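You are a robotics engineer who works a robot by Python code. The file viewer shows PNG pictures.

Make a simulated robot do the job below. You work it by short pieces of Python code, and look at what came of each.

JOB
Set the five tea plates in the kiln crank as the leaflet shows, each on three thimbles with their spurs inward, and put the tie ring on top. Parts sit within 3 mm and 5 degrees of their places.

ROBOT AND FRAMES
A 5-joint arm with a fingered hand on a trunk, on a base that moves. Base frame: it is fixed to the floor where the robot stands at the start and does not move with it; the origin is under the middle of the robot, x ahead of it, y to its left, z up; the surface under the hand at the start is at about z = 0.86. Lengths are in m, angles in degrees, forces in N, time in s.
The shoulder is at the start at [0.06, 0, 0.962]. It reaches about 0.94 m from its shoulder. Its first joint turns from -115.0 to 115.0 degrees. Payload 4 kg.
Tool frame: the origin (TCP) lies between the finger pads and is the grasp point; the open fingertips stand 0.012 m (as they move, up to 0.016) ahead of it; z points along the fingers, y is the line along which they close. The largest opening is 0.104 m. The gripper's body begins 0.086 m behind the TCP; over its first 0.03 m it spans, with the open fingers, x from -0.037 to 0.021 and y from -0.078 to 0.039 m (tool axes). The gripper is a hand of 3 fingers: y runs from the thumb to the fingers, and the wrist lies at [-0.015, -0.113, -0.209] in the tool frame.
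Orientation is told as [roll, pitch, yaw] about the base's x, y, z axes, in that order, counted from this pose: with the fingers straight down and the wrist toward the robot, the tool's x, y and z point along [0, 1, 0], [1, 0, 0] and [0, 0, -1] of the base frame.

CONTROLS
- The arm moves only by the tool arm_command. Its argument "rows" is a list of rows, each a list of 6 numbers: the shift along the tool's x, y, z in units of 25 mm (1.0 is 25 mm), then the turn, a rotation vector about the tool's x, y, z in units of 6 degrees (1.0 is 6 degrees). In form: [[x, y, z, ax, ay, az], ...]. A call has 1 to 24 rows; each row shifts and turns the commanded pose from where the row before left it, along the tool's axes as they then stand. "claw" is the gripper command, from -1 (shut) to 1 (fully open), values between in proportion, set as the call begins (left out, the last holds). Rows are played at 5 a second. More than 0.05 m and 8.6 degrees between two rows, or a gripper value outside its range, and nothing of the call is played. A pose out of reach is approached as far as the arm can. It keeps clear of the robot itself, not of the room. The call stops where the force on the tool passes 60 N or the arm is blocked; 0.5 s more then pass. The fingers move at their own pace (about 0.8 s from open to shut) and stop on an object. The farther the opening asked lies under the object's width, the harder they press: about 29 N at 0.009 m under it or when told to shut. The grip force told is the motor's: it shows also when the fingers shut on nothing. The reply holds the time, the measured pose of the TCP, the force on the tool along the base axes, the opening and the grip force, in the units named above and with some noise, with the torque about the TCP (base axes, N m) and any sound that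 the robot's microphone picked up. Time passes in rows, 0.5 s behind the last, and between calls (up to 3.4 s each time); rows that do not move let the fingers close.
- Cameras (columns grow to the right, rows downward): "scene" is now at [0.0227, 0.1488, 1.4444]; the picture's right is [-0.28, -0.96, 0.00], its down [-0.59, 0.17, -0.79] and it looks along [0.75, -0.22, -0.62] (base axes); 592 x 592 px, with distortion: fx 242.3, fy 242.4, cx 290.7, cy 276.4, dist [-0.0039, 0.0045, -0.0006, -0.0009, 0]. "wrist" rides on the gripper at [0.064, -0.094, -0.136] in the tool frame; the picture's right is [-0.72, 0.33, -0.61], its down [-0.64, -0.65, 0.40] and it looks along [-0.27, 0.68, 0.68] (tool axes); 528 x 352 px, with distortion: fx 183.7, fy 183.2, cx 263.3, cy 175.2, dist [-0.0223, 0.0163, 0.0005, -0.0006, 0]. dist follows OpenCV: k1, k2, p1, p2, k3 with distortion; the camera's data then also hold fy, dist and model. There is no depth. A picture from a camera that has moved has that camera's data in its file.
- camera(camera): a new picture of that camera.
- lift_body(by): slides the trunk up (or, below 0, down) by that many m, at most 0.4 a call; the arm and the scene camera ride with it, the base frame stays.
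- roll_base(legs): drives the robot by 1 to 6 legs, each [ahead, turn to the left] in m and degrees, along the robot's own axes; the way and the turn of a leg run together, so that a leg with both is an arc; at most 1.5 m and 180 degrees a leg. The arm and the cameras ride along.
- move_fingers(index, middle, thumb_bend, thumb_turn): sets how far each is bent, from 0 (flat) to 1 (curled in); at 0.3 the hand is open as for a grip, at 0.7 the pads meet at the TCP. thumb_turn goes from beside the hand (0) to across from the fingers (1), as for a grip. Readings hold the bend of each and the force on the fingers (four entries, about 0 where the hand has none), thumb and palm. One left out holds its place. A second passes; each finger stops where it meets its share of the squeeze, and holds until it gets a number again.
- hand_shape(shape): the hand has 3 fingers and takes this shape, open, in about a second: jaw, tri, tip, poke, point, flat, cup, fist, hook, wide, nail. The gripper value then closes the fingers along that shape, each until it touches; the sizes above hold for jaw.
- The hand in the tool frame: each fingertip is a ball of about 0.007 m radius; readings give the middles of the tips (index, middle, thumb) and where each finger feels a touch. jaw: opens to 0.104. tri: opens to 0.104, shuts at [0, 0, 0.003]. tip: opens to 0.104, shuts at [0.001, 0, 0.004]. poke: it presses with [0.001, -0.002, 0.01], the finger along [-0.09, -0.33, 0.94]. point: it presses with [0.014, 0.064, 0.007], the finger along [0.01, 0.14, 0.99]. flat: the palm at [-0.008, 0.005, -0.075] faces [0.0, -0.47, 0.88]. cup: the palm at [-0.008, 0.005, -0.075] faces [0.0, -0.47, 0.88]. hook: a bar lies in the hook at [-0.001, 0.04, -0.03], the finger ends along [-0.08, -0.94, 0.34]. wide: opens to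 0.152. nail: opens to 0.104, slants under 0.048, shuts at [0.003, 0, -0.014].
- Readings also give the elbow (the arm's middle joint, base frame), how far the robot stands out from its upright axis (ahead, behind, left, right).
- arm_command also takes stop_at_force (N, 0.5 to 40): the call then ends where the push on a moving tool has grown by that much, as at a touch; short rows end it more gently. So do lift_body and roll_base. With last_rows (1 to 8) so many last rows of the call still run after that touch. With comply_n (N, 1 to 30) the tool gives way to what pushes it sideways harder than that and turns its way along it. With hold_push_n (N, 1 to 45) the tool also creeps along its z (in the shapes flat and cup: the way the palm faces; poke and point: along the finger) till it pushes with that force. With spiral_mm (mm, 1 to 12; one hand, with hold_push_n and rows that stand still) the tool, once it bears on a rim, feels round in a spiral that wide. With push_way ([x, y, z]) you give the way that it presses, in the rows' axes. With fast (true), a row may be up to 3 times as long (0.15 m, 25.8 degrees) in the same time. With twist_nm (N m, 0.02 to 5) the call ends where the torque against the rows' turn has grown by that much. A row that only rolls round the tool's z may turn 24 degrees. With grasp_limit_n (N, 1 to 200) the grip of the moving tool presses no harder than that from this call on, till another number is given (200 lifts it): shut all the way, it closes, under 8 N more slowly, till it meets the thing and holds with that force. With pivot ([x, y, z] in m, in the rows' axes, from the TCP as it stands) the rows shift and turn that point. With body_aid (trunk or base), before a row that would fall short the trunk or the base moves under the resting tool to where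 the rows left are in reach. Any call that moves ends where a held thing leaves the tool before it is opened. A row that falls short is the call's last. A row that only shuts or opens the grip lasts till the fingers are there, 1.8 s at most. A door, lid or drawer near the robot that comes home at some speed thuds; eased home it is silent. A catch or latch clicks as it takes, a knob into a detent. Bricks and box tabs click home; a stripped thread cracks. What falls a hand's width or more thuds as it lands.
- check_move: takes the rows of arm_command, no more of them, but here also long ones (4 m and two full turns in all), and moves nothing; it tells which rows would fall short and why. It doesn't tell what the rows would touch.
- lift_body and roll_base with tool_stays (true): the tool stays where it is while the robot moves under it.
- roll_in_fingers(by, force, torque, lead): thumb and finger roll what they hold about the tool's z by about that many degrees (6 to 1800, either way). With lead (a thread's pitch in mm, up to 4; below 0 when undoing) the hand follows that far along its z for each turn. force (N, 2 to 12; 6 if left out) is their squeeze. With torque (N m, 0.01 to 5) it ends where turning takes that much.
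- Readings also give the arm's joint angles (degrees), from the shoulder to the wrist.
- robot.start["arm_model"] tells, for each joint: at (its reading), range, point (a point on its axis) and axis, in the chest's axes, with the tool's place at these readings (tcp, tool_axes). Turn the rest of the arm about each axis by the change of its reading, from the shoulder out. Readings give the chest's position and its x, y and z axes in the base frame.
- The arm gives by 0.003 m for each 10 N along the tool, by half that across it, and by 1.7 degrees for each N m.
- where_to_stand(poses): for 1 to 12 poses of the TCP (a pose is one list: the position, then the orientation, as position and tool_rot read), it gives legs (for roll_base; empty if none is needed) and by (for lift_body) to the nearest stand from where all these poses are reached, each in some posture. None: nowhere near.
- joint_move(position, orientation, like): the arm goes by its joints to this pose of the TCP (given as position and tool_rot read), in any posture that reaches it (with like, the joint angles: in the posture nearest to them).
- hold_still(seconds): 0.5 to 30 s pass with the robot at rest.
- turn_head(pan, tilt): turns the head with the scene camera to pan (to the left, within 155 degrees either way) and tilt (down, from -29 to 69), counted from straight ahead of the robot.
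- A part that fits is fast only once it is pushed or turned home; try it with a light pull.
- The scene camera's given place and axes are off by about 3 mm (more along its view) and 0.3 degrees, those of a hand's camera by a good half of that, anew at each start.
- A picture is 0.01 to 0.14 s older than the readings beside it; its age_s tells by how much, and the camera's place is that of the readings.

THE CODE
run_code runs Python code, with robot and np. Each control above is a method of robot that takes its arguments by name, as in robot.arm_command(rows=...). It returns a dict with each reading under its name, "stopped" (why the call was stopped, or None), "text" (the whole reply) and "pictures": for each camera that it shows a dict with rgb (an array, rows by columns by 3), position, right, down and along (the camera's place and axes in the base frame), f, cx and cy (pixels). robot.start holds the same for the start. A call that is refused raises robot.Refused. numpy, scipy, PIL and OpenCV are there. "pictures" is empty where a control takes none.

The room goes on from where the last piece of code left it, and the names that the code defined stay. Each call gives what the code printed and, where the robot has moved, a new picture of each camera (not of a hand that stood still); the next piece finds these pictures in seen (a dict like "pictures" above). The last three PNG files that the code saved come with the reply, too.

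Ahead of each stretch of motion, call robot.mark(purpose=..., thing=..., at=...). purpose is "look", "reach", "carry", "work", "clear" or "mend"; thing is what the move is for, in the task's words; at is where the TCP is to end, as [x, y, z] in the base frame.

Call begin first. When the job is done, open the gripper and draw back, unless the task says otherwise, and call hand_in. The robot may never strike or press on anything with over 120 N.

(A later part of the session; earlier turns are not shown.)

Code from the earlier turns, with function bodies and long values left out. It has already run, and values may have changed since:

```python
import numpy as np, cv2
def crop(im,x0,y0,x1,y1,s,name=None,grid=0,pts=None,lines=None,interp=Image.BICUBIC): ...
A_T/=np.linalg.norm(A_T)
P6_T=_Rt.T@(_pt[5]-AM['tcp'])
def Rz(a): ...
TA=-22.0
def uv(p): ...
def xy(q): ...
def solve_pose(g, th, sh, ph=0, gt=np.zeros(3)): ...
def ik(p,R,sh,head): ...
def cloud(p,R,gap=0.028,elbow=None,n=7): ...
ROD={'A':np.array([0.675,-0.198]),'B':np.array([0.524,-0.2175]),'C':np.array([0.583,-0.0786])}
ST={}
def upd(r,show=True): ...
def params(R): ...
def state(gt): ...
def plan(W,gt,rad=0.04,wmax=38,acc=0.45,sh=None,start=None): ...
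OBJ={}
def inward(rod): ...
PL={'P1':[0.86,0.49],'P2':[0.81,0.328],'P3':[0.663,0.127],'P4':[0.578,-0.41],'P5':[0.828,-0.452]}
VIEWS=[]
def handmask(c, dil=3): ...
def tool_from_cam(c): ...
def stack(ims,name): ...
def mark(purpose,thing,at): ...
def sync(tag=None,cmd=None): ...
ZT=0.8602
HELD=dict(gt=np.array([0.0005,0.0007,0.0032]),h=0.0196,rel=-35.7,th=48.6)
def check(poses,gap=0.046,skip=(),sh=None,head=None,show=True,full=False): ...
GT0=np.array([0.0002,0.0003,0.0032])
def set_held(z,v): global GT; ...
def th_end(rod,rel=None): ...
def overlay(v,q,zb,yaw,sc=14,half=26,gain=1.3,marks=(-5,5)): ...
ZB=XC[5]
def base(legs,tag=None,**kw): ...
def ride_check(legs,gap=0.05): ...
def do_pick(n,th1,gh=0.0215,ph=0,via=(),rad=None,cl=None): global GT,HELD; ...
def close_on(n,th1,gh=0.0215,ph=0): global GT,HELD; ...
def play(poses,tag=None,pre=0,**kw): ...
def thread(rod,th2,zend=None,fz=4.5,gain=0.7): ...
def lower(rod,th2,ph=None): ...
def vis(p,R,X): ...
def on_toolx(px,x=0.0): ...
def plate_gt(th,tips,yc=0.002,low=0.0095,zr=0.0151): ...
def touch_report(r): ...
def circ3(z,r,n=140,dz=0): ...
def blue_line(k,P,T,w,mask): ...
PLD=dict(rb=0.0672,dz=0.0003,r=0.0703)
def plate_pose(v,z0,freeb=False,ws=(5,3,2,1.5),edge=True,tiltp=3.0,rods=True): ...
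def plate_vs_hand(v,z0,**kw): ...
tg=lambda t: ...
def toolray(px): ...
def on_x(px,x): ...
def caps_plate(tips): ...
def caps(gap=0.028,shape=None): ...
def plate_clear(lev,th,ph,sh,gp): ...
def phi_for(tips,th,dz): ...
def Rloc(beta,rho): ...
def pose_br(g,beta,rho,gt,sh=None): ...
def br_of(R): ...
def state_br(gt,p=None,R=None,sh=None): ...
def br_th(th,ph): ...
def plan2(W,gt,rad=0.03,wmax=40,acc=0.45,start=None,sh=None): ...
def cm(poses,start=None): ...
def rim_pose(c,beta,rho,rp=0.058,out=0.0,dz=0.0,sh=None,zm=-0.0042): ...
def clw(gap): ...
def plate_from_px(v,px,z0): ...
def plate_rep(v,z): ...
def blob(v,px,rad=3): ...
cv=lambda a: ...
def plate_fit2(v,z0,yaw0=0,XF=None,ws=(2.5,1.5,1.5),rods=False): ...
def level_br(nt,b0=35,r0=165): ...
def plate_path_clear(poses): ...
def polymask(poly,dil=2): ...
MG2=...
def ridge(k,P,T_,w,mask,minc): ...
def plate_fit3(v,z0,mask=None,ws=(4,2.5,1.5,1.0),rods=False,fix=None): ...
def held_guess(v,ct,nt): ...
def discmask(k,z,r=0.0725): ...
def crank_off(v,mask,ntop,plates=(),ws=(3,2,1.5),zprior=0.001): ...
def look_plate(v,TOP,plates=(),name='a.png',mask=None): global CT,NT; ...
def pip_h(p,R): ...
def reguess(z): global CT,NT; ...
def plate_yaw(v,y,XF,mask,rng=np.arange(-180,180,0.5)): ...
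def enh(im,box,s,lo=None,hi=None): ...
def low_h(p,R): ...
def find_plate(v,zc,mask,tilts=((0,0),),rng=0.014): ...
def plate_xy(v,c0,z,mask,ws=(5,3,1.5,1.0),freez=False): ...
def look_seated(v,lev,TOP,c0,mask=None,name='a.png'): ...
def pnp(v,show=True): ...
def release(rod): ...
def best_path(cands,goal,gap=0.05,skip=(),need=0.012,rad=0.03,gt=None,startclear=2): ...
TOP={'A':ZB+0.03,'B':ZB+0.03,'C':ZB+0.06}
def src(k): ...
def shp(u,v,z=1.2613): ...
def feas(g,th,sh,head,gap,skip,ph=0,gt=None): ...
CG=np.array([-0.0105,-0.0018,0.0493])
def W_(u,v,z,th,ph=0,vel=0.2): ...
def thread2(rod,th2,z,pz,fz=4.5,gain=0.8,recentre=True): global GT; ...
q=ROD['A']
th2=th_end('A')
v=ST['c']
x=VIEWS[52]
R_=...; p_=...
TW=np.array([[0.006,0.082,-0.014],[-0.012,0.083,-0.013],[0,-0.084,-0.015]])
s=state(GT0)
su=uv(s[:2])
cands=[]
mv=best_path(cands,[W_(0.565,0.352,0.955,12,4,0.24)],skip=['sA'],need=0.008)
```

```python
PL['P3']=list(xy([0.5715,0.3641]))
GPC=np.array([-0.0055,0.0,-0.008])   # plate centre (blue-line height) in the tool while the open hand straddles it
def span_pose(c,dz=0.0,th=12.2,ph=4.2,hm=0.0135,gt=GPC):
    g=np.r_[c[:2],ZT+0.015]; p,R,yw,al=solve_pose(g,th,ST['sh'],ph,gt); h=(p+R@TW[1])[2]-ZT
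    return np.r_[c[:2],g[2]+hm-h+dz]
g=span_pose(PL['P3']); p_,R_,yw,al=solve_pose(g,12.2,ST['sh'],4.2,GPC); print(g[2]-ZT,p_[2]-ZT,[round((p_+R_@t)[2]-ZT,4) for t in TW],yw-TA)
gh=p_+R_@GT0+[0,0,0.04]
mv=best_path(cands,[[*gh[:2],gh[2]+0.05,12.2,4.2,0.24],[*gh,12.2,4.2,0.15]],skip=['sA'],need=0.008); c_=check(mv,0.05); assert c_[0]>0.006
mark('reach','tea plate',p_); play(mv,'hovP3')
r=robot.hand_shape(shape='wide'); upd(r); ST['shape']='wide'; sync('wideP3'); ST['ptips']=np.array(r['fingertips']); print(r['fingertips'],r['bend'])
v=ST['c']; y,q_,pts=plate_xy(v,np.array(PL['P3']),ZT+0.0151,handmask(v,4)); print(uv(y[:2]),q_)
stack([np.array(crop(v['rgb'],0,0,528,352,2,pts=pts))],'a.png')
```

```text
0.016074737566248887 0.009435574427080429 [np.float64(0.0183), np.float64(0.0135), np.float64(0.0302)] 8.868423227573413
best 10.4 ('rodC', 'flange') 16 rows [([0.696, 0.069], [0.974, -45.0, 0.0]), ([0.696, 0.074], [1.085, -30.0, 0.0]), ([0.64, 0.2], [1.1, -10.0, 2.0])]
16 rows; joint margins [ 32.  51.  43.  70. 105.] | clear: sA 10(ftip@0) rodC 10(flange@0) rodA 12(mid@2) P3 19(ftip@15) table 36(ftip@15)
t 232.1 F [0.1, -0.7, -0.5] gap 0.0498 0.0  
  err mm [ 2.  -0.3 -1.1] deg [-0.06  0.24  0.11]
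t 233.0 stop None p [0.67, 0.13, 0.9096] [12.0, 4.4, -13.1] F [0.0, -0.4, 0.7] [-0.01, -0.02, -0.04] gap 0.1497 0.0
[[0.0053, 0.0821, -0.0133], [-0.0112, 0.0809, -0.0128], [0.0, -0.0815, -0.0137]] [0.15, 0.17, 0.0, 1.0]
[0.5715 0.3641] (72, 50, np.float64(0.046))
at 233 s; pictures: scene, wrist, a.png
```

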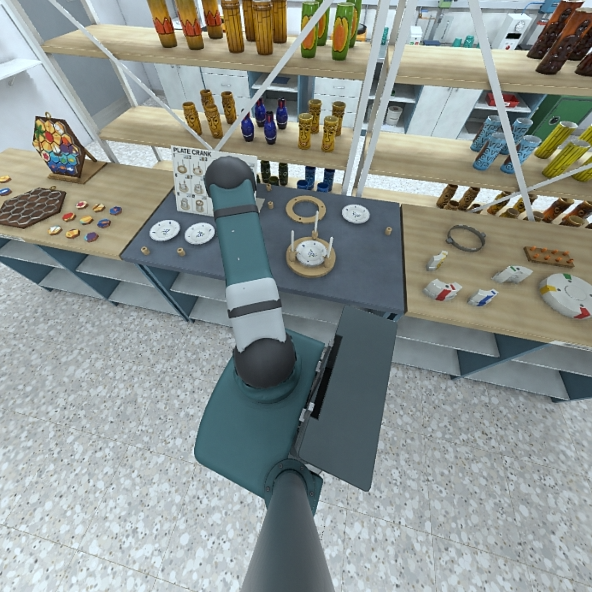

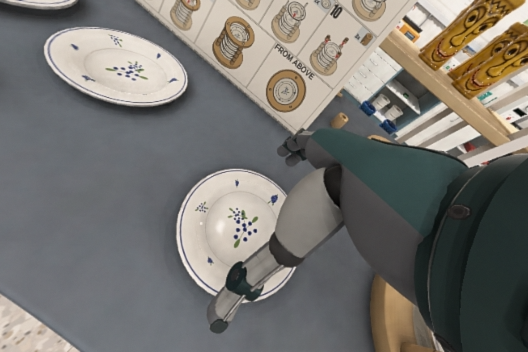

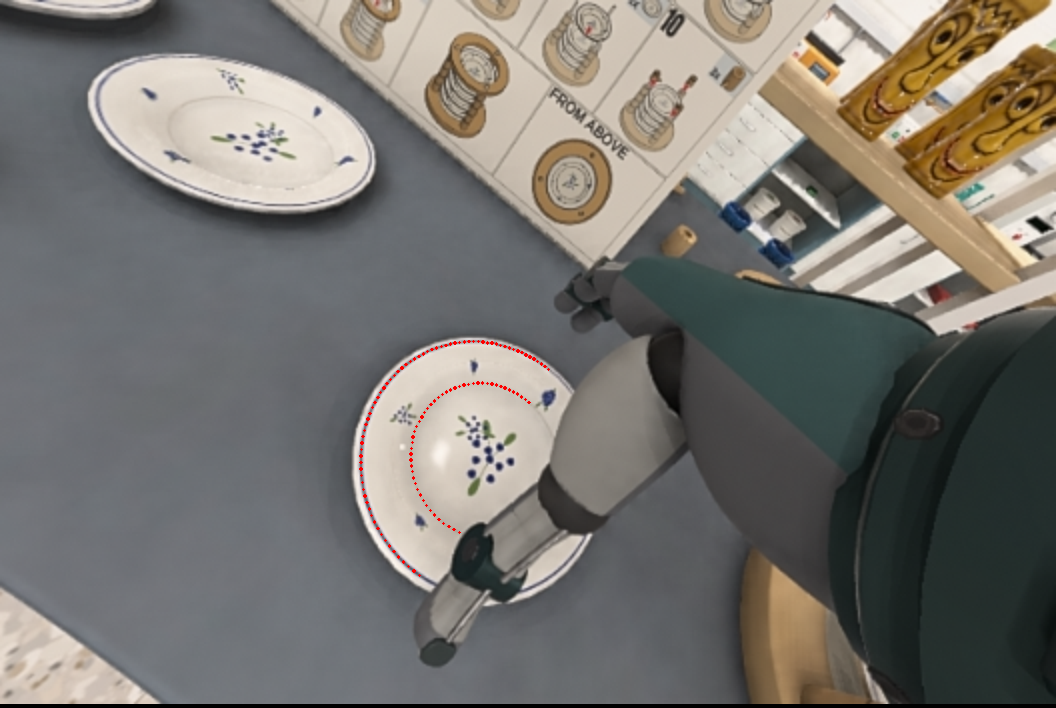

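```python
TW=np.array([[0.0055,0.082,-0.0137],[-0.0115,0.082,-0.013],[0,-0.083,-0.0145]])
def straddle(n,th=12.2,ph=4.2,hm=0.0130):
    c=np.array(PL[n]); g=span_pose(c,th=th,ph=ph,hm=hm); p_,R_,yw,al=solve_pose(g,th,ST['sh'],ph,GPC); yd=np.r_[Rz(yw)[:2,0],0]
    W=[[*(g+0.0015*yd+[0,0,0.014]),th,ph,0.07],[*(g+0.001*yd),th,ph,0.04],[*(g-0.0075*yd),th,ph,0.025]]
    poses=plan(W,GPC,rad=[0.005,0.003,0]); c_=check(poses,skip=[n]); assert c_[0]>0.002
    mark('reach','tea plate',poses[-1][0]); r=play(poses,'at'+n,stop_at_force=5); 
    print([round(((ST['p']+ST['R']@np.array(t))[2]-ZT)*1000,1) for t in r['fingertips']],r['fingertips'],r['finger forces'])
    if r['stopped']: return False
    r=robot.move_fingers(thumb_bend=0.5,thumb_turn=0.98); upd(r); sync('span'+n); print(r['fingertips'],r['finger forces'],r['touch'],r['bend'],[round(((ST['p']+ST['R']@np.array(t))[2]-ZT)*1000,1) for t in r['fingertips']])
    v=ST['c']; y,q_,pts=plate_fit3(v,np.r_[(ST['p']+ST['R']@np.array([-0.006,0.010,-0.008]))[:2],ZT+0.0151,0,0],mask=handmask(v,4)); print(q_,y[2]-ZT); plate_rep(v,y)
    stack([np.array(crop(v['rgb'],0,0,528,352,2,pts=pts))],'a.png'); return y
y=straddle('P3')
```

```text
6 rows; joint margins [ 58.  75.  49. 102. 150.] | clear: table 5(ftip@4) leaf 108(ftip@3) rodC 121(wrist@3) P2 143(ftip@3) sC 146(flange@4)
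t 235.3 F [0.8, 0.3, -0.2] gap 0.1508 0.1  
  err mm [-1.4  0.8 -0.2] deg [ 0.3  -0.03 -0.17]
[np.float64(17.1), np.float64(12.3), np.float64(29.2)] [[0.0063, 0.0825, -0.0137], [-0.011, 0.0831, -0.0126], [-0.0003, -0.0833, -0.015]] [0.0, 0.0, 0.0, 0.0, 0.1, 0.1]
t 236.6 stop None p [0.6582, 0.1322, 0.8689] [12.5, 4.3, -13.0] F [0.9, 0.7, 0.6] [-0.02, 0.04, 0.01] gap 0.1373 0.1
Traceback (most recent call last):
  File "code164", line 12, in <module>
    y=straddle('P3')
  File "code164", line 9, in straddle
    r=robot.move_fingers(thumb_bend=0.5,thumb_turn=0.98); upd(r); sync('span'+n); print(r['fingertips'],r['finger forces'],r['touch'],r['bend'],[round(((ST['p']+ST['R']@np.array(t))[2]-ZT)*1000,1) for t in r['fingertips']])
                                                                                                                           ~^^^^^^^^^
KeyError: 'touch'
at 237 s; pictures: scene, wrist
```

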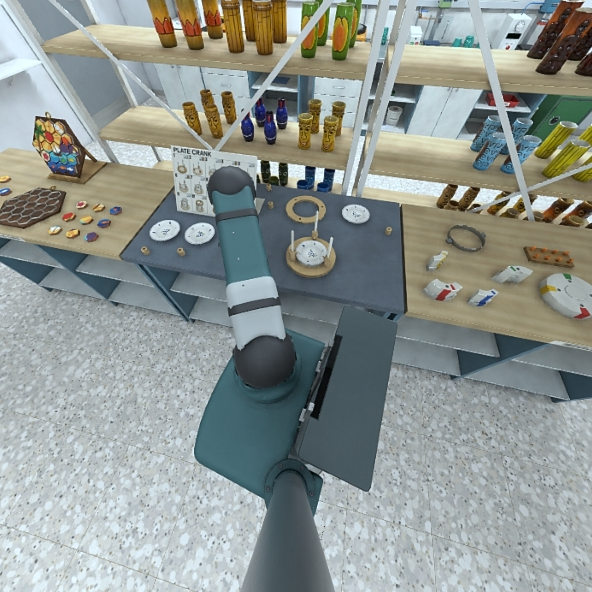

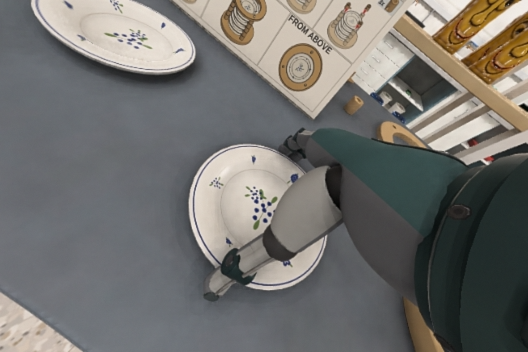

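```python
r=ST['r']; print(r['text'])
v=ST['c']; y,q_,pts=plate_fit3(v,np.r_[PL['P3'],ZT+0.0151,0,0],mask=handmask(v,4)); print(q_,y[2]-ZT); plate_rep(v,y)
for i in (36,37,38,39,42): print(i,VIEWS[i]['log'] if len(str(VIEWS[i]['log']))<600 else str(VIEWS[i]['log'])[:600])
```

```text
t: 236.6
position: [0.6582, 0.1322, 0.8689]
tool_rot: [12.5, 4.3, -13.0]
wrist_force: [0.9, 0.7, 0.6]
mean force: [0.18, 0.05, 0.16]
ft_torque: [-0.02, 0.04, 0.01]
finger_gap: 0.1373
grip_force: 0.1
shape: fingers
bend: [0.14, 0.16, 0.17, 1.0]
finger forces: [0.0, 0.1, 0.1, 0.0, 0.1, 0.0]
fingertips: [[0.0063, 0.0825, -0.0137], [-0.011, 0.0831, -0.0126], [0.0045, -0.0694, -0.0032]]
joint angles: [53.9, 60.8, 0.0, 97.9, 0.0, -13.5, 22.2]
elbow: [0.3857, 0.0858, 1.397]
trunk travel left (down, up): [-0.775, 0.215]
robot x, y, heading: [0.0414, 0.0096, 58.5]
stands out: [0.468, 0.286, 0.326, 0.561]
chest position: [0.042, 0.0094, 1.2617]
chest axes: [[0.5242, 0.8516, 0.0], [-0.8516, 0.5242, 0.0001], [0.0001, 0.0, 1.0]]
head pan, tilt: [-68.0, 55.9]
(72, 45, np.float64(0.035)) 0.015998296668675582
centre [0.6659 0.1237 0.8762] uv [0.571  0.3642] far edge down -0.2 left down -0.2 | tool: c [-0.0056  0.0082 -0.0094] n [ 0.215 -0.069 -0.974] pitch -85.9 | tips r,z [(np.float64(75.3), 1.6), (np.float64(75.1), -3.2), (np.float64(78.5), 1.5)]
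36 {'stopped': None, 'text': "t: 90.6\nposition: [0.5788, -0.4112, 0.8651]\ntool_rot: [12.2, 3.8, -66.7]\nwrist_force: [-0.8, 0.1, 0.1]\nft_torque: [-0.02, -0.01, -0.02]\nfinger_gap: 0.1433\ngrip_force: 0.4\nshape: fingers\nbend: [0.14, 0.16, 0.14, 0.92]\nfinger forces: [0.1, 0.0, 0.0, 0.1, 0.1, 0.2]\nfingertips: [[0.0062, 0.0831, -0.0149], [-0.012, 0.0827, -0.0139], [0.0102, -0.0744, -0.0045]]\njoint angles: [89.7, 38.6, 0.0, 78.7, 0.0, 27.7, 21.5]\nelbow: [0.2701, -0.0883, 1.2039]\njoints allow a turn about the tool's z of: [0.0, 0.0]\ntrunk travel left (down, up): [-0.475, 0.515]\nrobot x, y, 
37 {'stopped': None, 'text': 't: 91.8\nposition: [0.579, -0.4104, 0.8673]\ntool_rot: [12.2, 4.1, -66.9]\nwrist_force: [-0.4, -0.7, 2.7]\nmean force: [-0.13, 0.18, 1.98]\nft_torque: [0.1, 0.04, 0.04]\nfinger_gap: 0.1346\ngrip_force: 4.9\nshape: fingers\nbend: [0.11, 0.15, 0.22, 0.95]\nfinger forces: [2.8, 1.8, 0.0, 0.1, 5.1, 0.0]\nfingertips: [[0.006, 0.0861, -0.0169], [-0.0114, 0.0848, -0.0137], [0.005, -0.0624, 0.0017]]\ntouch: [[0.0059, 0.0803, -0.0149], [-0.011, 0.0792, -0.0157], [0.0038, -0.0547, -0.0034]]\njoint angles: [89.6, 38.6, 0.0, 78.4, 0.0, 28.2, 21.6]\nelbow: [0.2701, -0.0883, 1.203
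38 {'stopped': None, 'text': 't: 92.8\nposition: [0.5793, -0.4101, 0.8672]\ntool_rot: [12.2, 4.1, -66.9]\nwrist_force: [-1.9, -1.2, 2.6]\nmean force: [-1.47, -1.12, 2.16]\nft_torque: [0.13, 0.0, 0.04]\nfinger_gap: 0.1346\ngrip_force: 5.0\nshape: fingers\nbend: [0.11, 0.15, 0.22, 0.94]\nfinger forces: [3.0, 1.9, 0.1, 0.1, 5.2, 0.0]\nfingertips: [[0.006, 0.0861, -0.0169], [-0.0121, 0.0842, -0.0146], [0.0073, -0.0624, 0.0003]]\ntouch: [[0.0062, 0.0797, -0.0156], [-0.0113, 0.0791, -0.015], [0.0049, -0.0548, -0.004]]\njoint angles: [89.6, 38.6, 0.0, 78.4, 0.0, 28.2, 21.6]\nelbow: [0.2701, -0.0883, 1.2
39 {'stopped': None, 'text': 't: 93.7\nposition: [0.5791, -0.4099, 0.8678]\ntool_rot: [12.2, 4.1, -66.9]\nwrist_force: [-1.5, 0.7, 2.8]\nmean force: [0.18, 0.25, 3.0]\nft_torque: [0.16, 0.09, 0.08]\nfinger_gap: 0.134\ngrip_force: 6.8\nshape: fingers\nbend: [0.11, 0.15, 0.16, 1.0]\nfinger forces: [3.2, 2.5, 0.0, 0.1, 7.4, 0.1]\nfingertips: [[0.0049, 0.0857, -0.0172], [-0.0125, 0.0859, -0.0144], [0.0035, -0.0622, 0.0002]]\ntouch: [[0.0052, 0.0807, -0.0145], [-0.0116, 0.0796, -0.0148], [0.0022, -0.0534, -0.0041]]\njoint angles: [89.6, 38.6, 0.0, 78.4, 0.0, 28.3, 21.7]\nelbow: [0.2701, -0.0883, 1.203
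42 {'stopped': None, 'text': "t: 97.5\nposition: [0.3649, -0.3317, 0.8707]\ntool_rot: [12.3, 3.9, -80.0]\nwrist_force: [2.5, -0.5, 4.5]\nft_torque: [0.2, 0.03, -0.04]\nfinger_gap: 0.1321\ngrip_force: 6.0\nshape: fingers\nbend: [0.11, 0.15, 0.2, 0.98]\nfinger forces: [3.0, 2.4, 0.1, 0.0, 6.2, 0.1]\nfingertips: [[0.0048, 0.0866, -0.0168], [-0.0134, 0.0854, -0.0126], [0.0031, -0.061, 0.0009]]\ntouch: [[0.0049, 0.0815, -0.0161], [-0.013, 0.0804, -0.0144], [0.0015, -0.054, 0.0002]]\njoint angles: [102.6, 9.7, 0.0, 122.5, 0.0, 12.8, 21.9]\nelbow: [0.1583, 0.0117, 1.2894]\njoints allow a turn about the
at 237 s; pictures: none, as the robot has not moved
```

```python
def drag(n,pts_uv,th=12.2,ph=4.2,dz=0.001,vel=0.10,GP=np.array([-0.0056,0.011,-0.0094])):
    s=state(GP); W=[[*xy(w[:2]),s[2]+dz,w[2] if len(w)>2 else th,ph,vel] for w in pts_uv]
    poses=plan(W,GP,rad=0.06,acc=0.15); ST['ptips']=np.array(ST['r']['fingertips']); c_=check(poses,skip=[n]); assert c_[0]>0.002 and c_[1]>1
    mark('carry','tea plate',poses[-1][0]); r=play(poses,'edge'+n); print(r['fingertips'],r['finger forces'],[round(((ST['p']+ST['R']@np.array(t))[2]-ZT)*1000,1) for t in r['fingertips']])
    v=ST['c']; y,q_,pts=plate_fit3(v,np.r_[state(GP)[:2],ZT+0.0151,0,0],mask=handmask(v,4)); print(q_,y[2]-ZT); plate_rep(v,y); PL[n]=list(y[:2]); OBJ[n]=(y[:2].copy(),0.072,0.877)
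    stack([np.array(crop(v['rgb'],0,0,528,352,2,pts=pts))],'a.png'); return y
y=drag('P3',[(0.460,0.26)])
```

```text
12 rows; joint margins [ 52.  71.  20.  80. 150.] | clear: table 4(ftip@0) crank 87(finger@11) sC 88(palm@11) rodC 97(palm@11) leaf 118(ftip@0)
t 239.5 F [0.7, -0.1, 2.7] gap 0.1323 4.2  
  err mm [-0.6 -1.3  0. ] deg [-0.18 -0.03  0.2 ]
[[0.0073, 0.0843, -0.0144], [-0.0116, 0.085, -0.0136], [0.0003, -0.0612, 0.0013]] [1.5, 2.3, 0.0, 0.0, 3.6, 0.0] [np.float64(19.2), np.float64(14.4), np.float64(12.8)]
(72, 45, np.float64(0.036)) 0.016032770932431717
centre [0.5241 0.0657 0.8762] uv [0.4613 0.2573] far edge down 0.1 left down 0.5 | tool: c [-0.0072  0.0123 -0.009 ] n [ 0.208 -0.08  -0.975] pitch -85.3 | tips r,z [(np.float64(73.6), 2.5), (np.float64(73.0), -2.2), (np.float64(74.5), -2.6)]
at 239 s; pictures: scene, wrist, a.png
```

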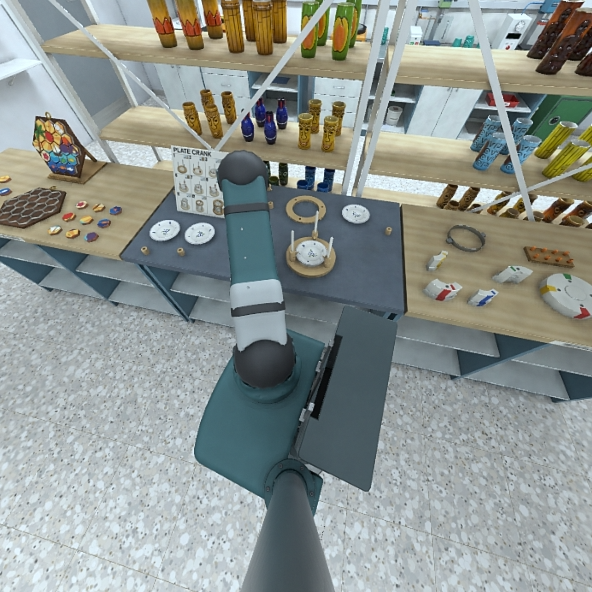

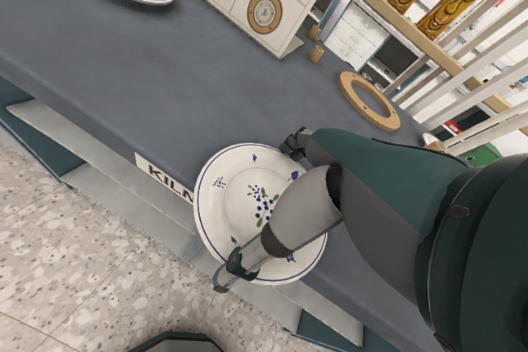

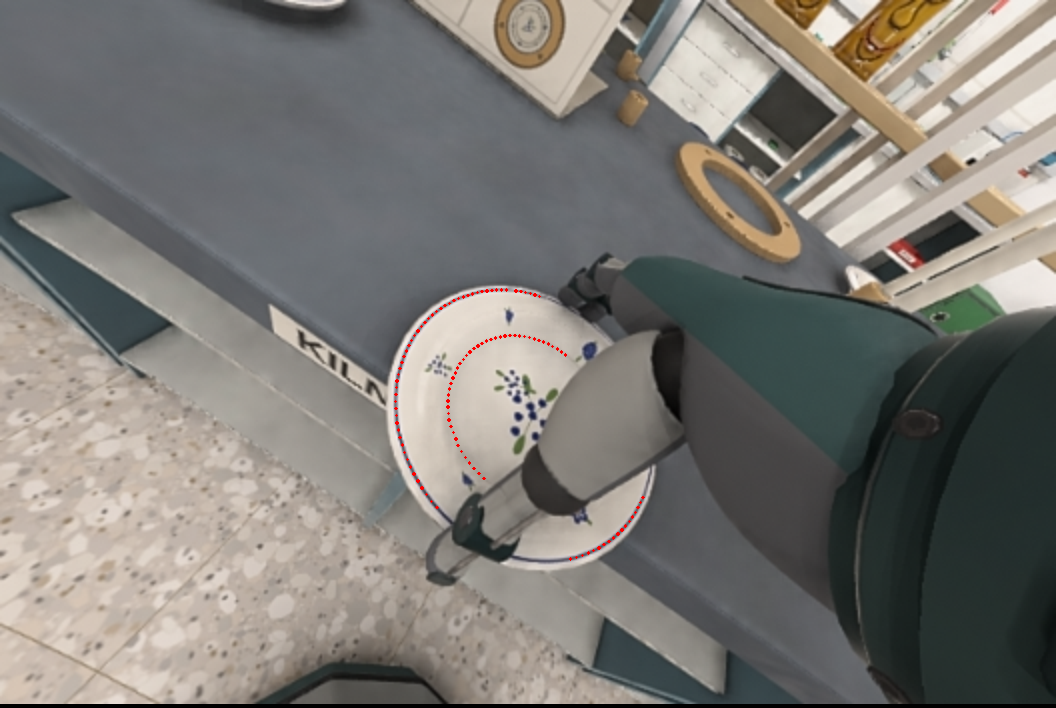

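```python
GA=P6_T+0.235*A_T
TJ=np.array([[0.006,0.047,0.004],[-0.011,0.047,0.005],[0,-0.048,0.003]]); TG=np.array([[0.006,0.047,0.004],[-0.011,0.047,0.005],[0.009,0.018,-0.011]])
def rim_target(n,back=0.0,up=0.0):
    c=np.r_[PL[n],ZT+0.0157]; p,R,az=pose_br(c,30,170,CG); zd=R[:,2]*[1,1,0]; zd/=np.linalg.norm(zd)
    return c-back*zd+[0,0,up]
def to_rim(n,dry=False):
    s=state_br(GA); yw=params(ST['R'])[0]; yd=np.r_[Rz(yw)[:2,0],0]
    pe,Re,az=pose_br(rim_target(n,0.022,0.005),30,170,CG); e=pe+Re@GA; ad=np.r_[Rz(az)[:2,0],0]
    a=s[:3]+0.008*yd
    W=[[*a,s[3],s[4],0.025],[*(a+[0,0,0.045]),s[3]+2,s[4]+4,0.12],[*(0.5*(a+e)+[0,0,0.062]),32,95,0.2],[*(e+[0,0,0.045]-0.012*ad),30,160,0.2],[*e,30,170,0.1]]
    poses=plan2(W,GA,rad=[0.004,0.03,0.08,0.03,0][:4],wmax=42); poses=[poses[0]]*0+poses
    i=next(i for i,(p,R) in enumerate(poses) if p[2]>ST['p'][2]+0.03)+1
    ST['ptips']=TW; c1=check(poses[2:i],skip=[n]); c2=check(poses[i:i+4]); ST['ptips']=TJ; c3=check(poses[i+3:]); print(len(poses),i)
    if dry: return poses,i
    assert min(c1[0],c2[0],c3[0])>0.003 and min(c1[1],c2[1],c3[1])>0.5
    mark('reach','tea plate',pe); play(poses[:i],'free'+n,pre=2,claw=1,grasp_limit_n=200); play(poses[i:],'pre'+n,claw=clw(0.08))
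poses,i=to_rim('P3',dry=True); cm(poses)
```

```text
1 rows; joint margins [ 52.  66.  18.  82. 147.] | clear: table 39(ftip@0) sC 85(finger@0) crank 88(ftip@0) rodC 91(palm@0) sB 219(palm@0)
4 rows; joint margins [ 52.  61.  12.  82. 115.] | clear: P3 33(ftip@3) table 50(ftip@3) sC 70(finger@3) rodC 79(finger@3) crank 80(ftip@3)
16 rows; joint margins [52. 58. -1. 70.  2.] | clear: table -14(ftip@15) P3 2(ftip@15) sC 95(palm@0) rodC 97(palm@0) crank 113(ftip@0)
22 3
would fall short: row 18, 19 (row 18: joint 3 at its end (1 is at the shoulder); short by 0.004 m and 3.0 degrees; another posture of the arm reaches the last pose; with body_aid the robot looks for a place from which the rows are in reach)
fingertips at the last pose, as now bent (base frame): [[0.414, 0.03, 0.829], [0.412, 0.047, 0.827], [0.483, 0.057, 0.956]]
at 239 s; pictures: scene, wrist
```

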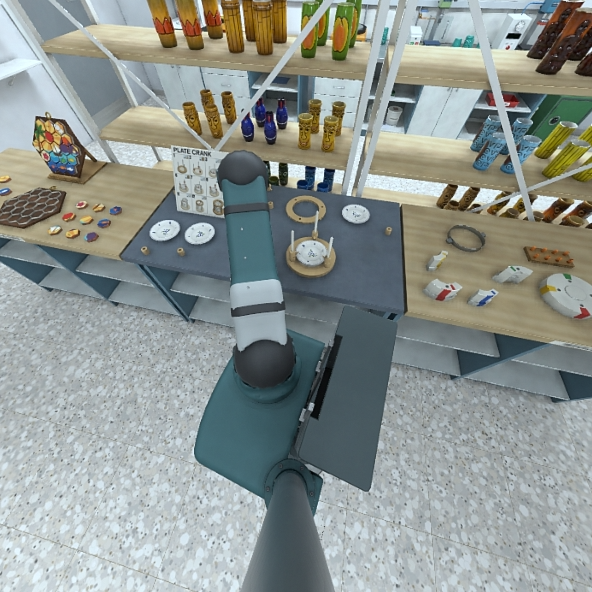

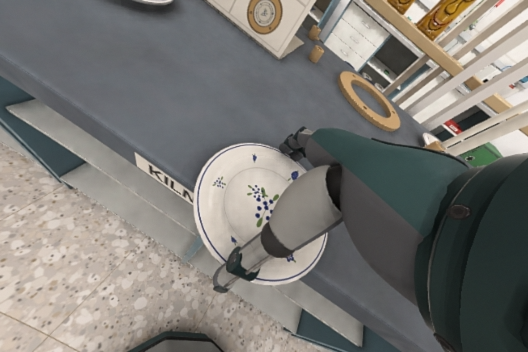

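```python
def edge_clear(poses,tips,n=None,c=None):
    ST['ptips']=np.array(tips); bt=(1,);bp=(1,); jm=1e3
    for i,(p,R) in enumerate(poses):
        k=ik(p,R,ST['sh'],ST['head']); X,r,nm=cloud(p,R,0.05,k['elbow']); w=uv(X[:,:2]); jm=min(jm,147-k['q'][3],172-abs(k['q'][6])+3,115-abs(k['q'][5]),k['q'][1]+18)
        du=0.433-w[:,0]; dz=X[:,2]-ZT; d=np.where((du>0)&(dz>0),np.hypot(du,dz),np.maximum(du,dz))-r; j=d.argmin(); bt=min(bt,(round(d[j],4),nm[j],i))
        if n is not None:
            dr=np.hypot(*(X[:,:2]-PL[n]).T)-0.0703; dz=np.maximum(X[:,2]-ZT-0.0165,ZT+0.012-X[:,2]); d=np.where((dr>0)&(dz>0),np.hypot(dr,dz),np.maximum(dr,dz))-r; j=d.argmin(); bp=min(bp,(round(d[j],4),nm[j],i))
    return bt,bp,round(jm,1)
def to_rim(n,dry=False,back=0.022):
    s=state_br(GA); yw=params(ST['R'])[0]; yd=np.r_[Rz(yw)[:2,0],0]
    pe,Re,az=pose_br(rim_target(n,back,0.005),30,170,CG); e=pe+Re@GA; ad=np.r_[Rz(az)[:2,0],0]; a=s[:3]+0.008*yd
    P0=plan2([[*a,s[3],s[4],0.02]],GA); out=[]
    for h1 in (0.035,0.05):
      for bk,h2,be,ro in [(0.0,0.035,27,150),(0.006,0.025,27,150),(0.012,0.025,24,150),(0.012,0.03,24,135),(0.02,0.02,24,135),(0.02,0.03,20,135),(0.012,0.045,22,135)]:
        m=a+[0,0,h1]; e2=e+[0,0,h2]-bk*ad
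        W=[[*m,s[3],s[4]+4,0.12],[*(0.5*(m+e2)+[0,0,0.012]),0.5*(s[3]+be),0.5*(s[4]+ro),0.2],[*e2,be,ro,0.2],[*e,30,170,0.1]]
        P=plan2(W,GA,rad=[0.025,0.08,0.05],wmax=42,start=[*a,s[3],s[4]]); i=next(i for i,(p,R) in enumerate(P) if p[2]>ST['p'][2]+0.028)+1
        c1=edge_clear(P[i-1:i+3],TW,n); c2=edge_clear(P[i+2:],TJ,n); sc=min(c1[0][0],c1[1][0],c2[0][0],c2[1][0],0.008)
        out.append((-(min(c2[2],c1[2])>1),-sc,len(P),c1,c2,i,(h1,bk,h2,be,ro),P))
    out.sort(key=lambda o:o[:3]); o=out[0]; print(o[:7]); P=o[-1]; i=o[5]
    ST['ptips']=TW; c_=check(P,skip=[n,'table']); 
    if dry: return P0+P
    assert o[0] and o[1]<-0.003
    mark('reach','tea plate',pe); play(P0+P[:i],'free'+n,pre=2,claw=1,grasp_limit_n=200); play(P[i:],'pre'+n,claw=clw(0.08)); ST['ptips']=TJ
poses=to_rim('P3',dry=True); r=cm(poses)
```

```text
Traceback (most recent call last):
  File "code168", line 25, in <module>
    poses=to_rim('P3',dry=True); r=cm(poses)
  File "code168", line 19, in to_rim
    out.append((-(min(c2[2],c1[2])>1),-sc,len(P),c1,c2,i,(h1,bk,h2,be,ro),P))
                ^^^^^^^^^^^^^^^^^^^^^
TypeError: The numpy boolean negative, the `-` operator, is not supported, use the `~` operator or the logical_not function instead.
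at 239 s; pictures: none, as the robot has not moved
```

```python
def to_rim(n,dry=False,back=0.022):
    s=state_br(GA); yw=params(ST['R'])[0]; yd=np.r_[Rz(yw)[:2,0],0]
    pe,Re,az=pose_br(rim_target(n,back,0.005),30,170,CG); e=pe+Re@GA; ad=np.r_[Rz(az)[:2,0],0]; a=s[:3]+0.008*yd
    P0=plan2([[*a,s[3],s[4],0.02]],GA); out=[]
    for h1 in (0.035,0.05):
      for bk,h2,be,ro in [(0.0,0.035,27,150),(0.006,0.025,27,150),(0.012,0.025,24,150),(0.012,0.03,24,135),(0.02,0.02,24,135),(0.02,0.03,20,135),(0.012,0.045,22,135)]:
        m=a+[0,0,h1]; e2=e+[0,0,h2]-bk*ad
        W=[[*m,s[3],s[4]+4,0.12],[*(0.5*(m+e2)+[0,0,0.012]),0.5*(s[3]+be),0.5*(s[4]+ro),0.2],[*e2,be,ro,0.2],[*e,30,170,0.1]]
        P=plan2(W,GA,rad=[0.025,0.08,0.05],wmax=42,start=[*a,s[3],s[4]]); i=next(i for i,(p,R) in enumerate(P) if p[2]>ST['p'][2]+0.028)+1
        c1=edge_clear(P[i-1:i+3],TW,n); c2=edge_clear(P[i+2:],TJ,n); sc=min(c1[0][0],c1[1][0],c2[0][0],c2[1][0],0.008)
        out.append((-int(min(c2[2],c1[2])>1),-sc,len(P),c1,c2,i,(h1,bk,h2,be,ro),P))
    out.sort(key=lambda o:o[:3]); o=out[0]; print(str(o[:7]).replace('np.float64','').replace('np.str_','')); P=o[-1]; i=o[5]
    ST['ptips']=TW; c_=check(P,skip=[n,'table'])
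    if dry: return P0+P
    assert o[0] and o[1]<-0.003
    mark('reach','tea plate',pe); play(P0+P[:i],'free'+n,pre=2,claw=1,grasp_limit_n=200); play(P[i:],'pre'+n,claw=clw(0.08)); ST['ptips']=TJ
poses=to_rim('P3',dry=True); r=cm(poses)
```

```text
(-1, -0.008, 21, (((0.0358), 'ftip', 0), ((0.0204), 'ftip', 0), (13.6)), (((0.0264), 'ftip', 16), ((0.0085), 'ftip', 8), (2.9)), 2, (0.05, 0.02, 0.03, 20, 135))
21 rows; joint margins [52. 58.  3. 70.  2.] | clear: sC 74(finger@4) crank 82(ftip@5) rodC 82(finger@4) sB 198(finger@9) rodB 207(finger@9)
every row is in reach
fingertips at the last pose, as now bent (base frame): [[0.414, 0.03, 0.83], [0.412, 0.047, 0.827], [0.483, 0.057, 0.956]]
at 239 s; pictures: scene, wrist
```

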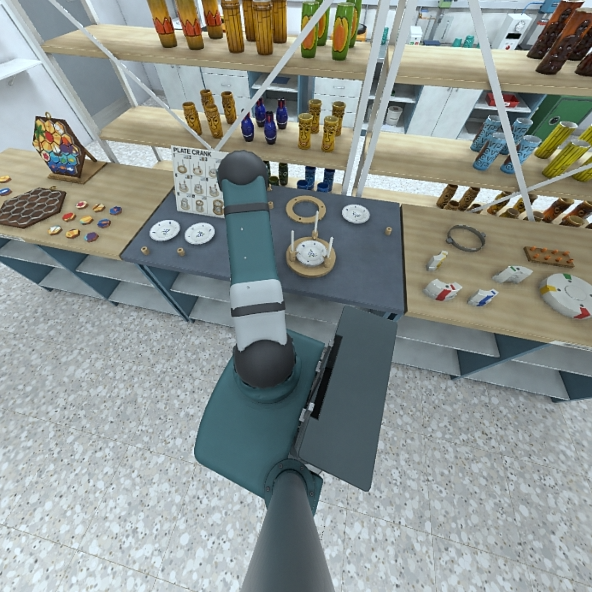

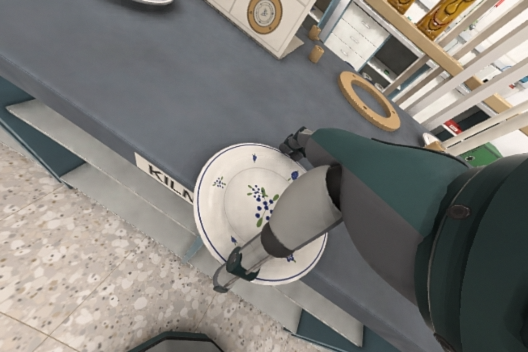

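```python
to_rim('P3')
r=robot.move_fingers(thumb_bend=0.85); upd(r); sync('thP3'); print(r['fingertips'],r['bend'],r['finger forces'])
v=ST['c']; y,q_,pts=plate_fit3(v,np.r_[PL['P3'],ZT+0.0157,0,0],mask=MG2|handmask(v,3)); print(q_,y[2]-ZT); plate_rep(v,y)
stack([np.array(crop(v['rgb'],0,0,528,352,2,pts=pts))],'a.png')
```

```text
(-1, -0.008, 21, (((0.0358), 'ftip', 0), ((0.0204), 'ftip', 0), (13.6)), (((0.0264), 'ftip', 16), ((0.0085), 'ftip', 8), (2.9)), 2, (0.05, 0.02, 0.03, 20, 135))
21 rows; joint margins [52. 58.  3. 70.  2.] | clear: sC 74(finger@4) crank 82(ftip@5) rodC 82(finger@4) sB 198(finger@9) rodB 207(finger@9)
t 241.4 F [0.2, 0.4, 0.2] gap 0.1514 0.0  
  err mm [ 1.1  1.2 -0.2] deg [-0.02 -0.22  0.2 ]
t 245.5 F [0.3, 0.3, -0.1] gap 0.0825 0.1  
  err mm [ 1.1 -1.2  2.4] deg [ 0.11 -0.15 -0.25]
t 246.5 stop None p [0.4589, 0.0466, 0.9018] [12.4, 66.2, -160.5] F [0.3, -0.1, 0.7] [-0.02, 0.02, 0.01] gap 0.0183 0.0
[[0.006, 0.0467, 0.0044], [-0.0109, 0.0473, 0.0042], [0.0089, 0.0171, -0.01]] [0.39, 0.39, 0.84, 1.0] [0.0, 0.0, 0.0, 0.0, 0.1, 0.1]
(69, 68, np.float64(0.045)) 0.016301689155344468
centre [0.5248 0.0669 0.8765] uv [0.4616 0.2586] far edge down 0.0 left down 0.0 | tool: c [-0.0128 -0.0044  0.0722] n [ 0.086 -0.915 -0.393] pitch -23.3 | tips r,z [(np.float64(85.0), -18.5), (np.float64(83.0), -20.4), (np.float64(86.5), 14.5)]
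at 246 s; pictures: scene, wrist, a.png
```

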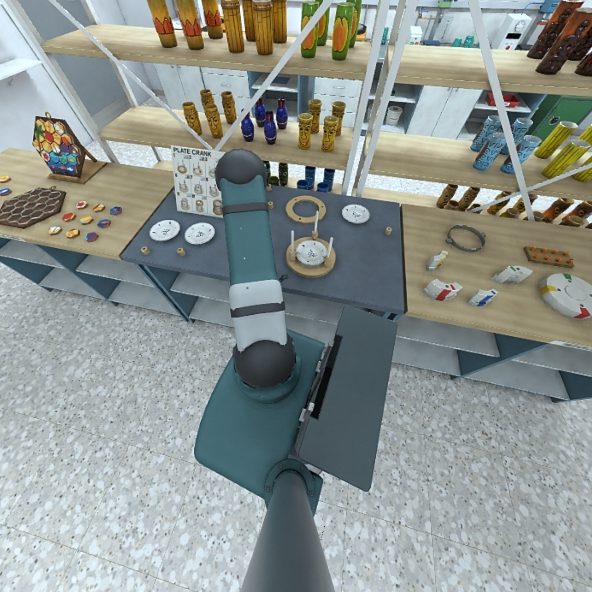

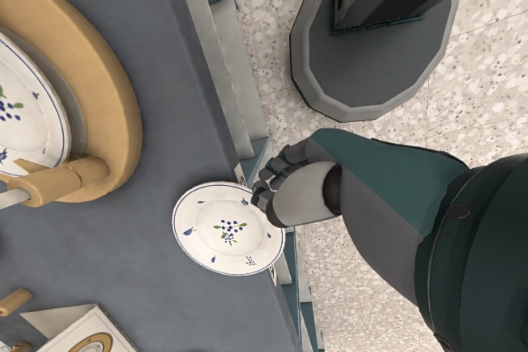

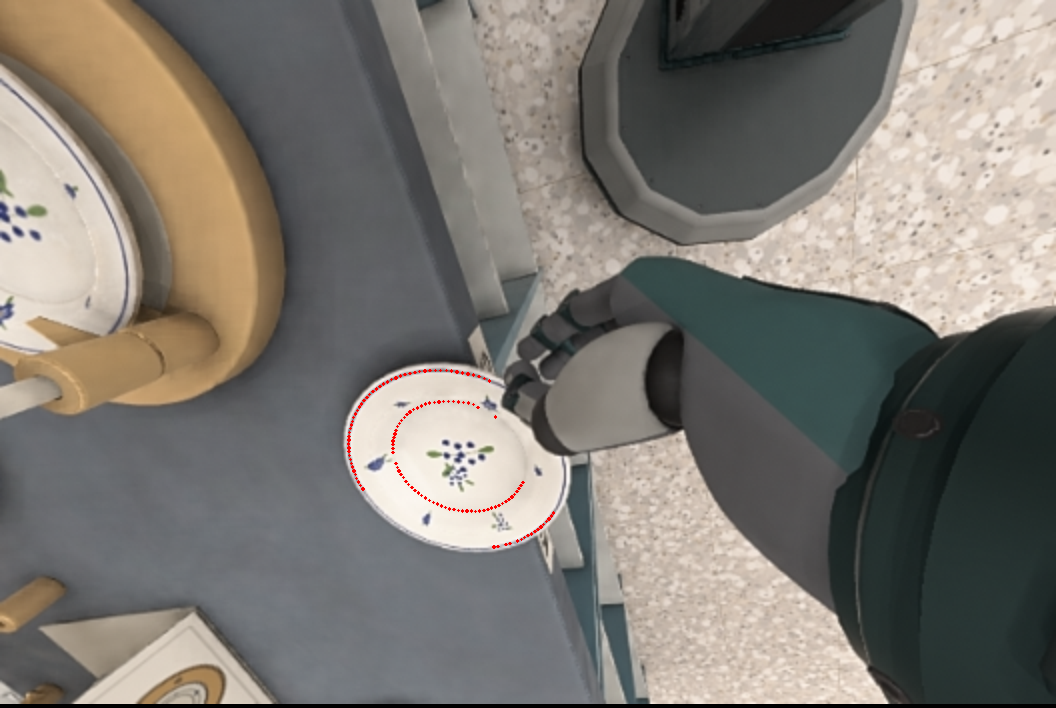

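```python
def rim_in(n,y):
    PL[n]=list(y[:2]); c=np.r_[y[:2],ZT+0.0159]; p,R,az=pose_br(c,30,170,CG); zd=R[:,2]*[1,1,0]; zd/=np.linalg.norm(zd)
    poses=plan2([[*(c-0.002*zd+[0,0,0.004]),30,170,0.04],[*c,30,170,0.015]],CG,rad=0.003); print(edge_clear(poses,TG))
    mark('reach','tea plate',p); r=play(poses,'rim'+n,stop_at_force=4); print(r['fingertips'],r['finger forces'])
    v=ST['c']; y,q_,pts=plate_fit3(v,np.r_[PL[n],ZT+0.0157,0,0],mask=MG2); print(q_,y[2]-ZT); ct,nt=plate_rep(v,y); print('vs CG',((ct-CG)*1000).round(1))
    stack([np.array(crop(v['rgb'],130,90,340,310,4,pts=pts))],'a.png'); return y
y=rim_in('P3',y)
```

```text
((np.float64(0.0063), 'ftip', 4), (1,), np.float64(5.0))
t 248.5 F [0.0, -0.6, 2.7] gap 0.0163 0.6 STOP stopped in row 5: the force on the tool changed by as much as was aske 
  err mm [-1.  -0.3 -0.9] deg [ 0.23 -0.04 -0.4 ]
[[0.006, 0.0467, 0.0044], [-0.0109, 0.0473, 0.0042], [0.0046, 0.0199, -0.0116]] [0.0, 0.0, 0.0, 0.0, 1.8, 0.0]
(99, 68, np.float64(0.039)) 0.019005380755041434
centre [0.5219 0.0682 0.8792] uv [0.4583 0.2588] far edge down -6.4 left down 3.5 | tool: c [-0.0123 -0.0048  0.046 ] n [ 0.017 -0.869 -0.494] pitch -29.6 | tips r,z [(np.float64(64.4), -23.9), (np.float64(62.2), -24.6), (np.float64(64.5), 7.3)]
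vs CG [-1.8 -3.  -3.3]
at 249 s; pictures: scene, wrist, a.png
```

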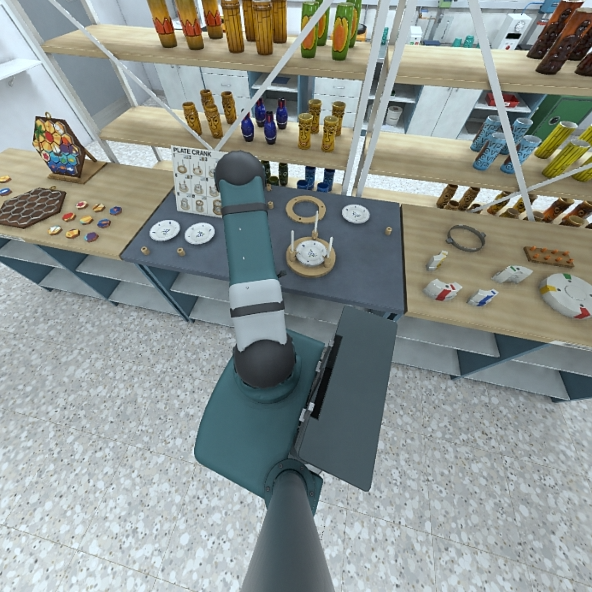

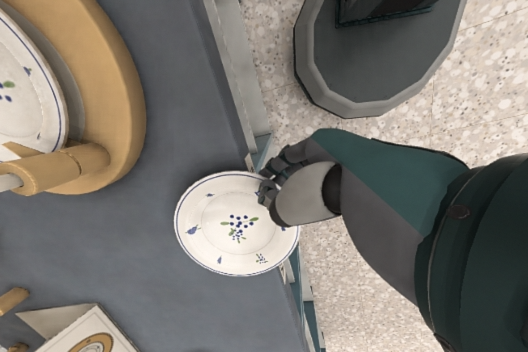

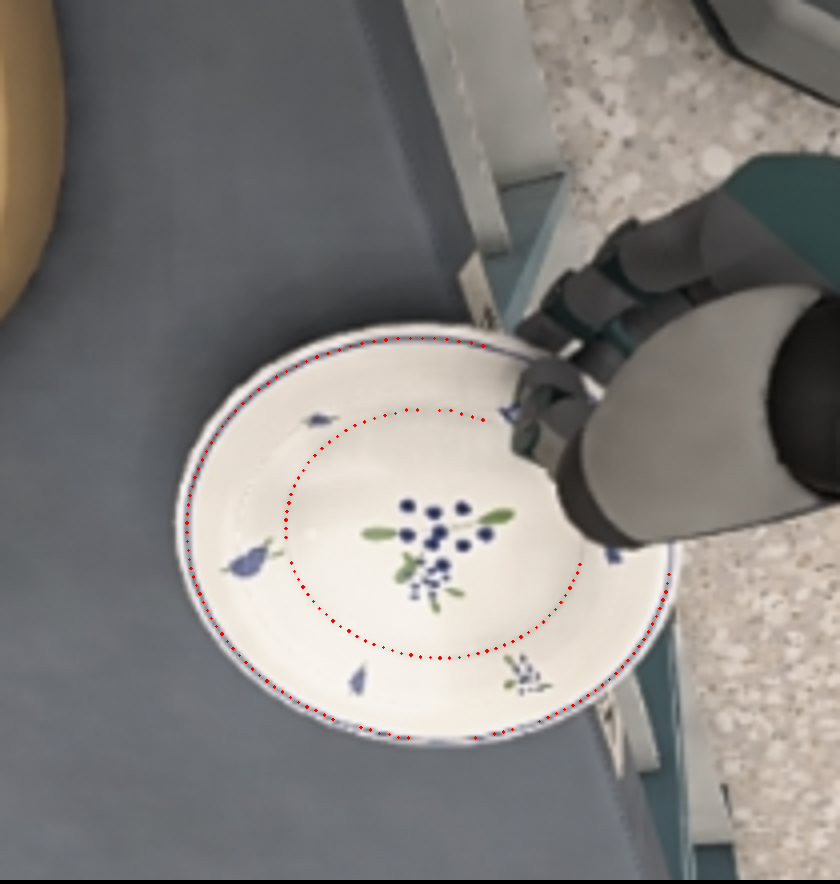

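```python
r=robot.move_fingers(index=0.70,middle=0.585); upd(r); sync('gP3'); print(r['fingertips'],r['bend'],r['finger forces'],r.get('touch'),r.get('mean force'))
v=ST['c']; y,q_,pts=plate_fit3(v,np.r_[y[:2],ZT+0.017,y[3]/2,y[4]/2],mask=MG2); print(q_,y[2]-ZT); CT,NT=plate_rep(v,y); print(level_br(NT))
stack([np.array(crop(v['rgb'],130,90,340,310,4,pts=pts))],'a.png')
for i in (53,54,55,56): print(i,VIEWS[i]['log']['bend'],VIEWS[i]['log']['finger forces'],VIEWS[i]['log'].get('touch'))
```

```text
t 250.7 stop None p [0.4784, 0.0512, 0.8937] [11.7, 66.0, -160.9] F [0.5, 0.0, 0.0] [0.0, -0.04, -0.02] gap 0.0049 15.8
[[0.0071, 0.0267, 0.0074], [-0.0117, 0.0249, 0.0045], [0.0049, 0.017, -0.0079]] [0.51, 0.56, 0.83, 1.0] [11.6, 5.4, 0.0, 0.0, 14.5, 0.0] [[0.0072, 0.0258, -0.0065], [-0.0111, 0.0208, 0.0035], [0.002, 0.0203, -0.0046]] [-0.03, -0.16, 0.6]
(83, 69, np.float64(0.045)) 0.0161703469172797
centre [0.5275 0.0712 0.8764] uv [0.4624 0.2636] far edge down 0.3 left down -0.2 | tool: c [-0.014  -0.0055  0.0525] n [ 0.085 -0.916 -0.392] pitch -23.2 | tips r,z [(np.float64(58.4), -10.0), (np.float64(56.2), -8.9), (np.float64(67.0), 4.7)]
[ 30.1947 170.2795]
53 [0.52, 0.57, 0.8, 1.0] [10.4, 9.8, 0.1, 0.1, 19.5, 0.1] [[0.0095, 0.025, -0.0061], [-0.0109, 0.0179, 0.0051], [0.0013, 0.0182, -0.003]]
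54 [0.52, 0.58, 0.8, 1.0] [10.8, 8.5, 0.1, 0.1, 17.3, 0.0] [[0.0097, 0.0257, -0.0055], [-0.0075, 0.0198, 0.0091], [0.002, 0.0186, -0.0039]]
55 [0.52, 0.58, 0.8, 1.0] [10.7, 8.9, 0.0, 0.1, 17.2, 0.0] [[0.0096, 0.0245, -0.0055], [-0.0084, 0.0203, 0.008], [0.0031, 0.019, -0.0048]]
56 [0.52, 0.58, 0.8, 1.0] [10.6, 8.3, 0.1, 0.0, 16.7, 0.0] [[0.0095, 0.0257, -0.0052], [-0.008, 0.0184, 0.0083], [0.0031, 0.0192, -0.0059]]
at 251 s; pictures: scene, wrist, a.png
```

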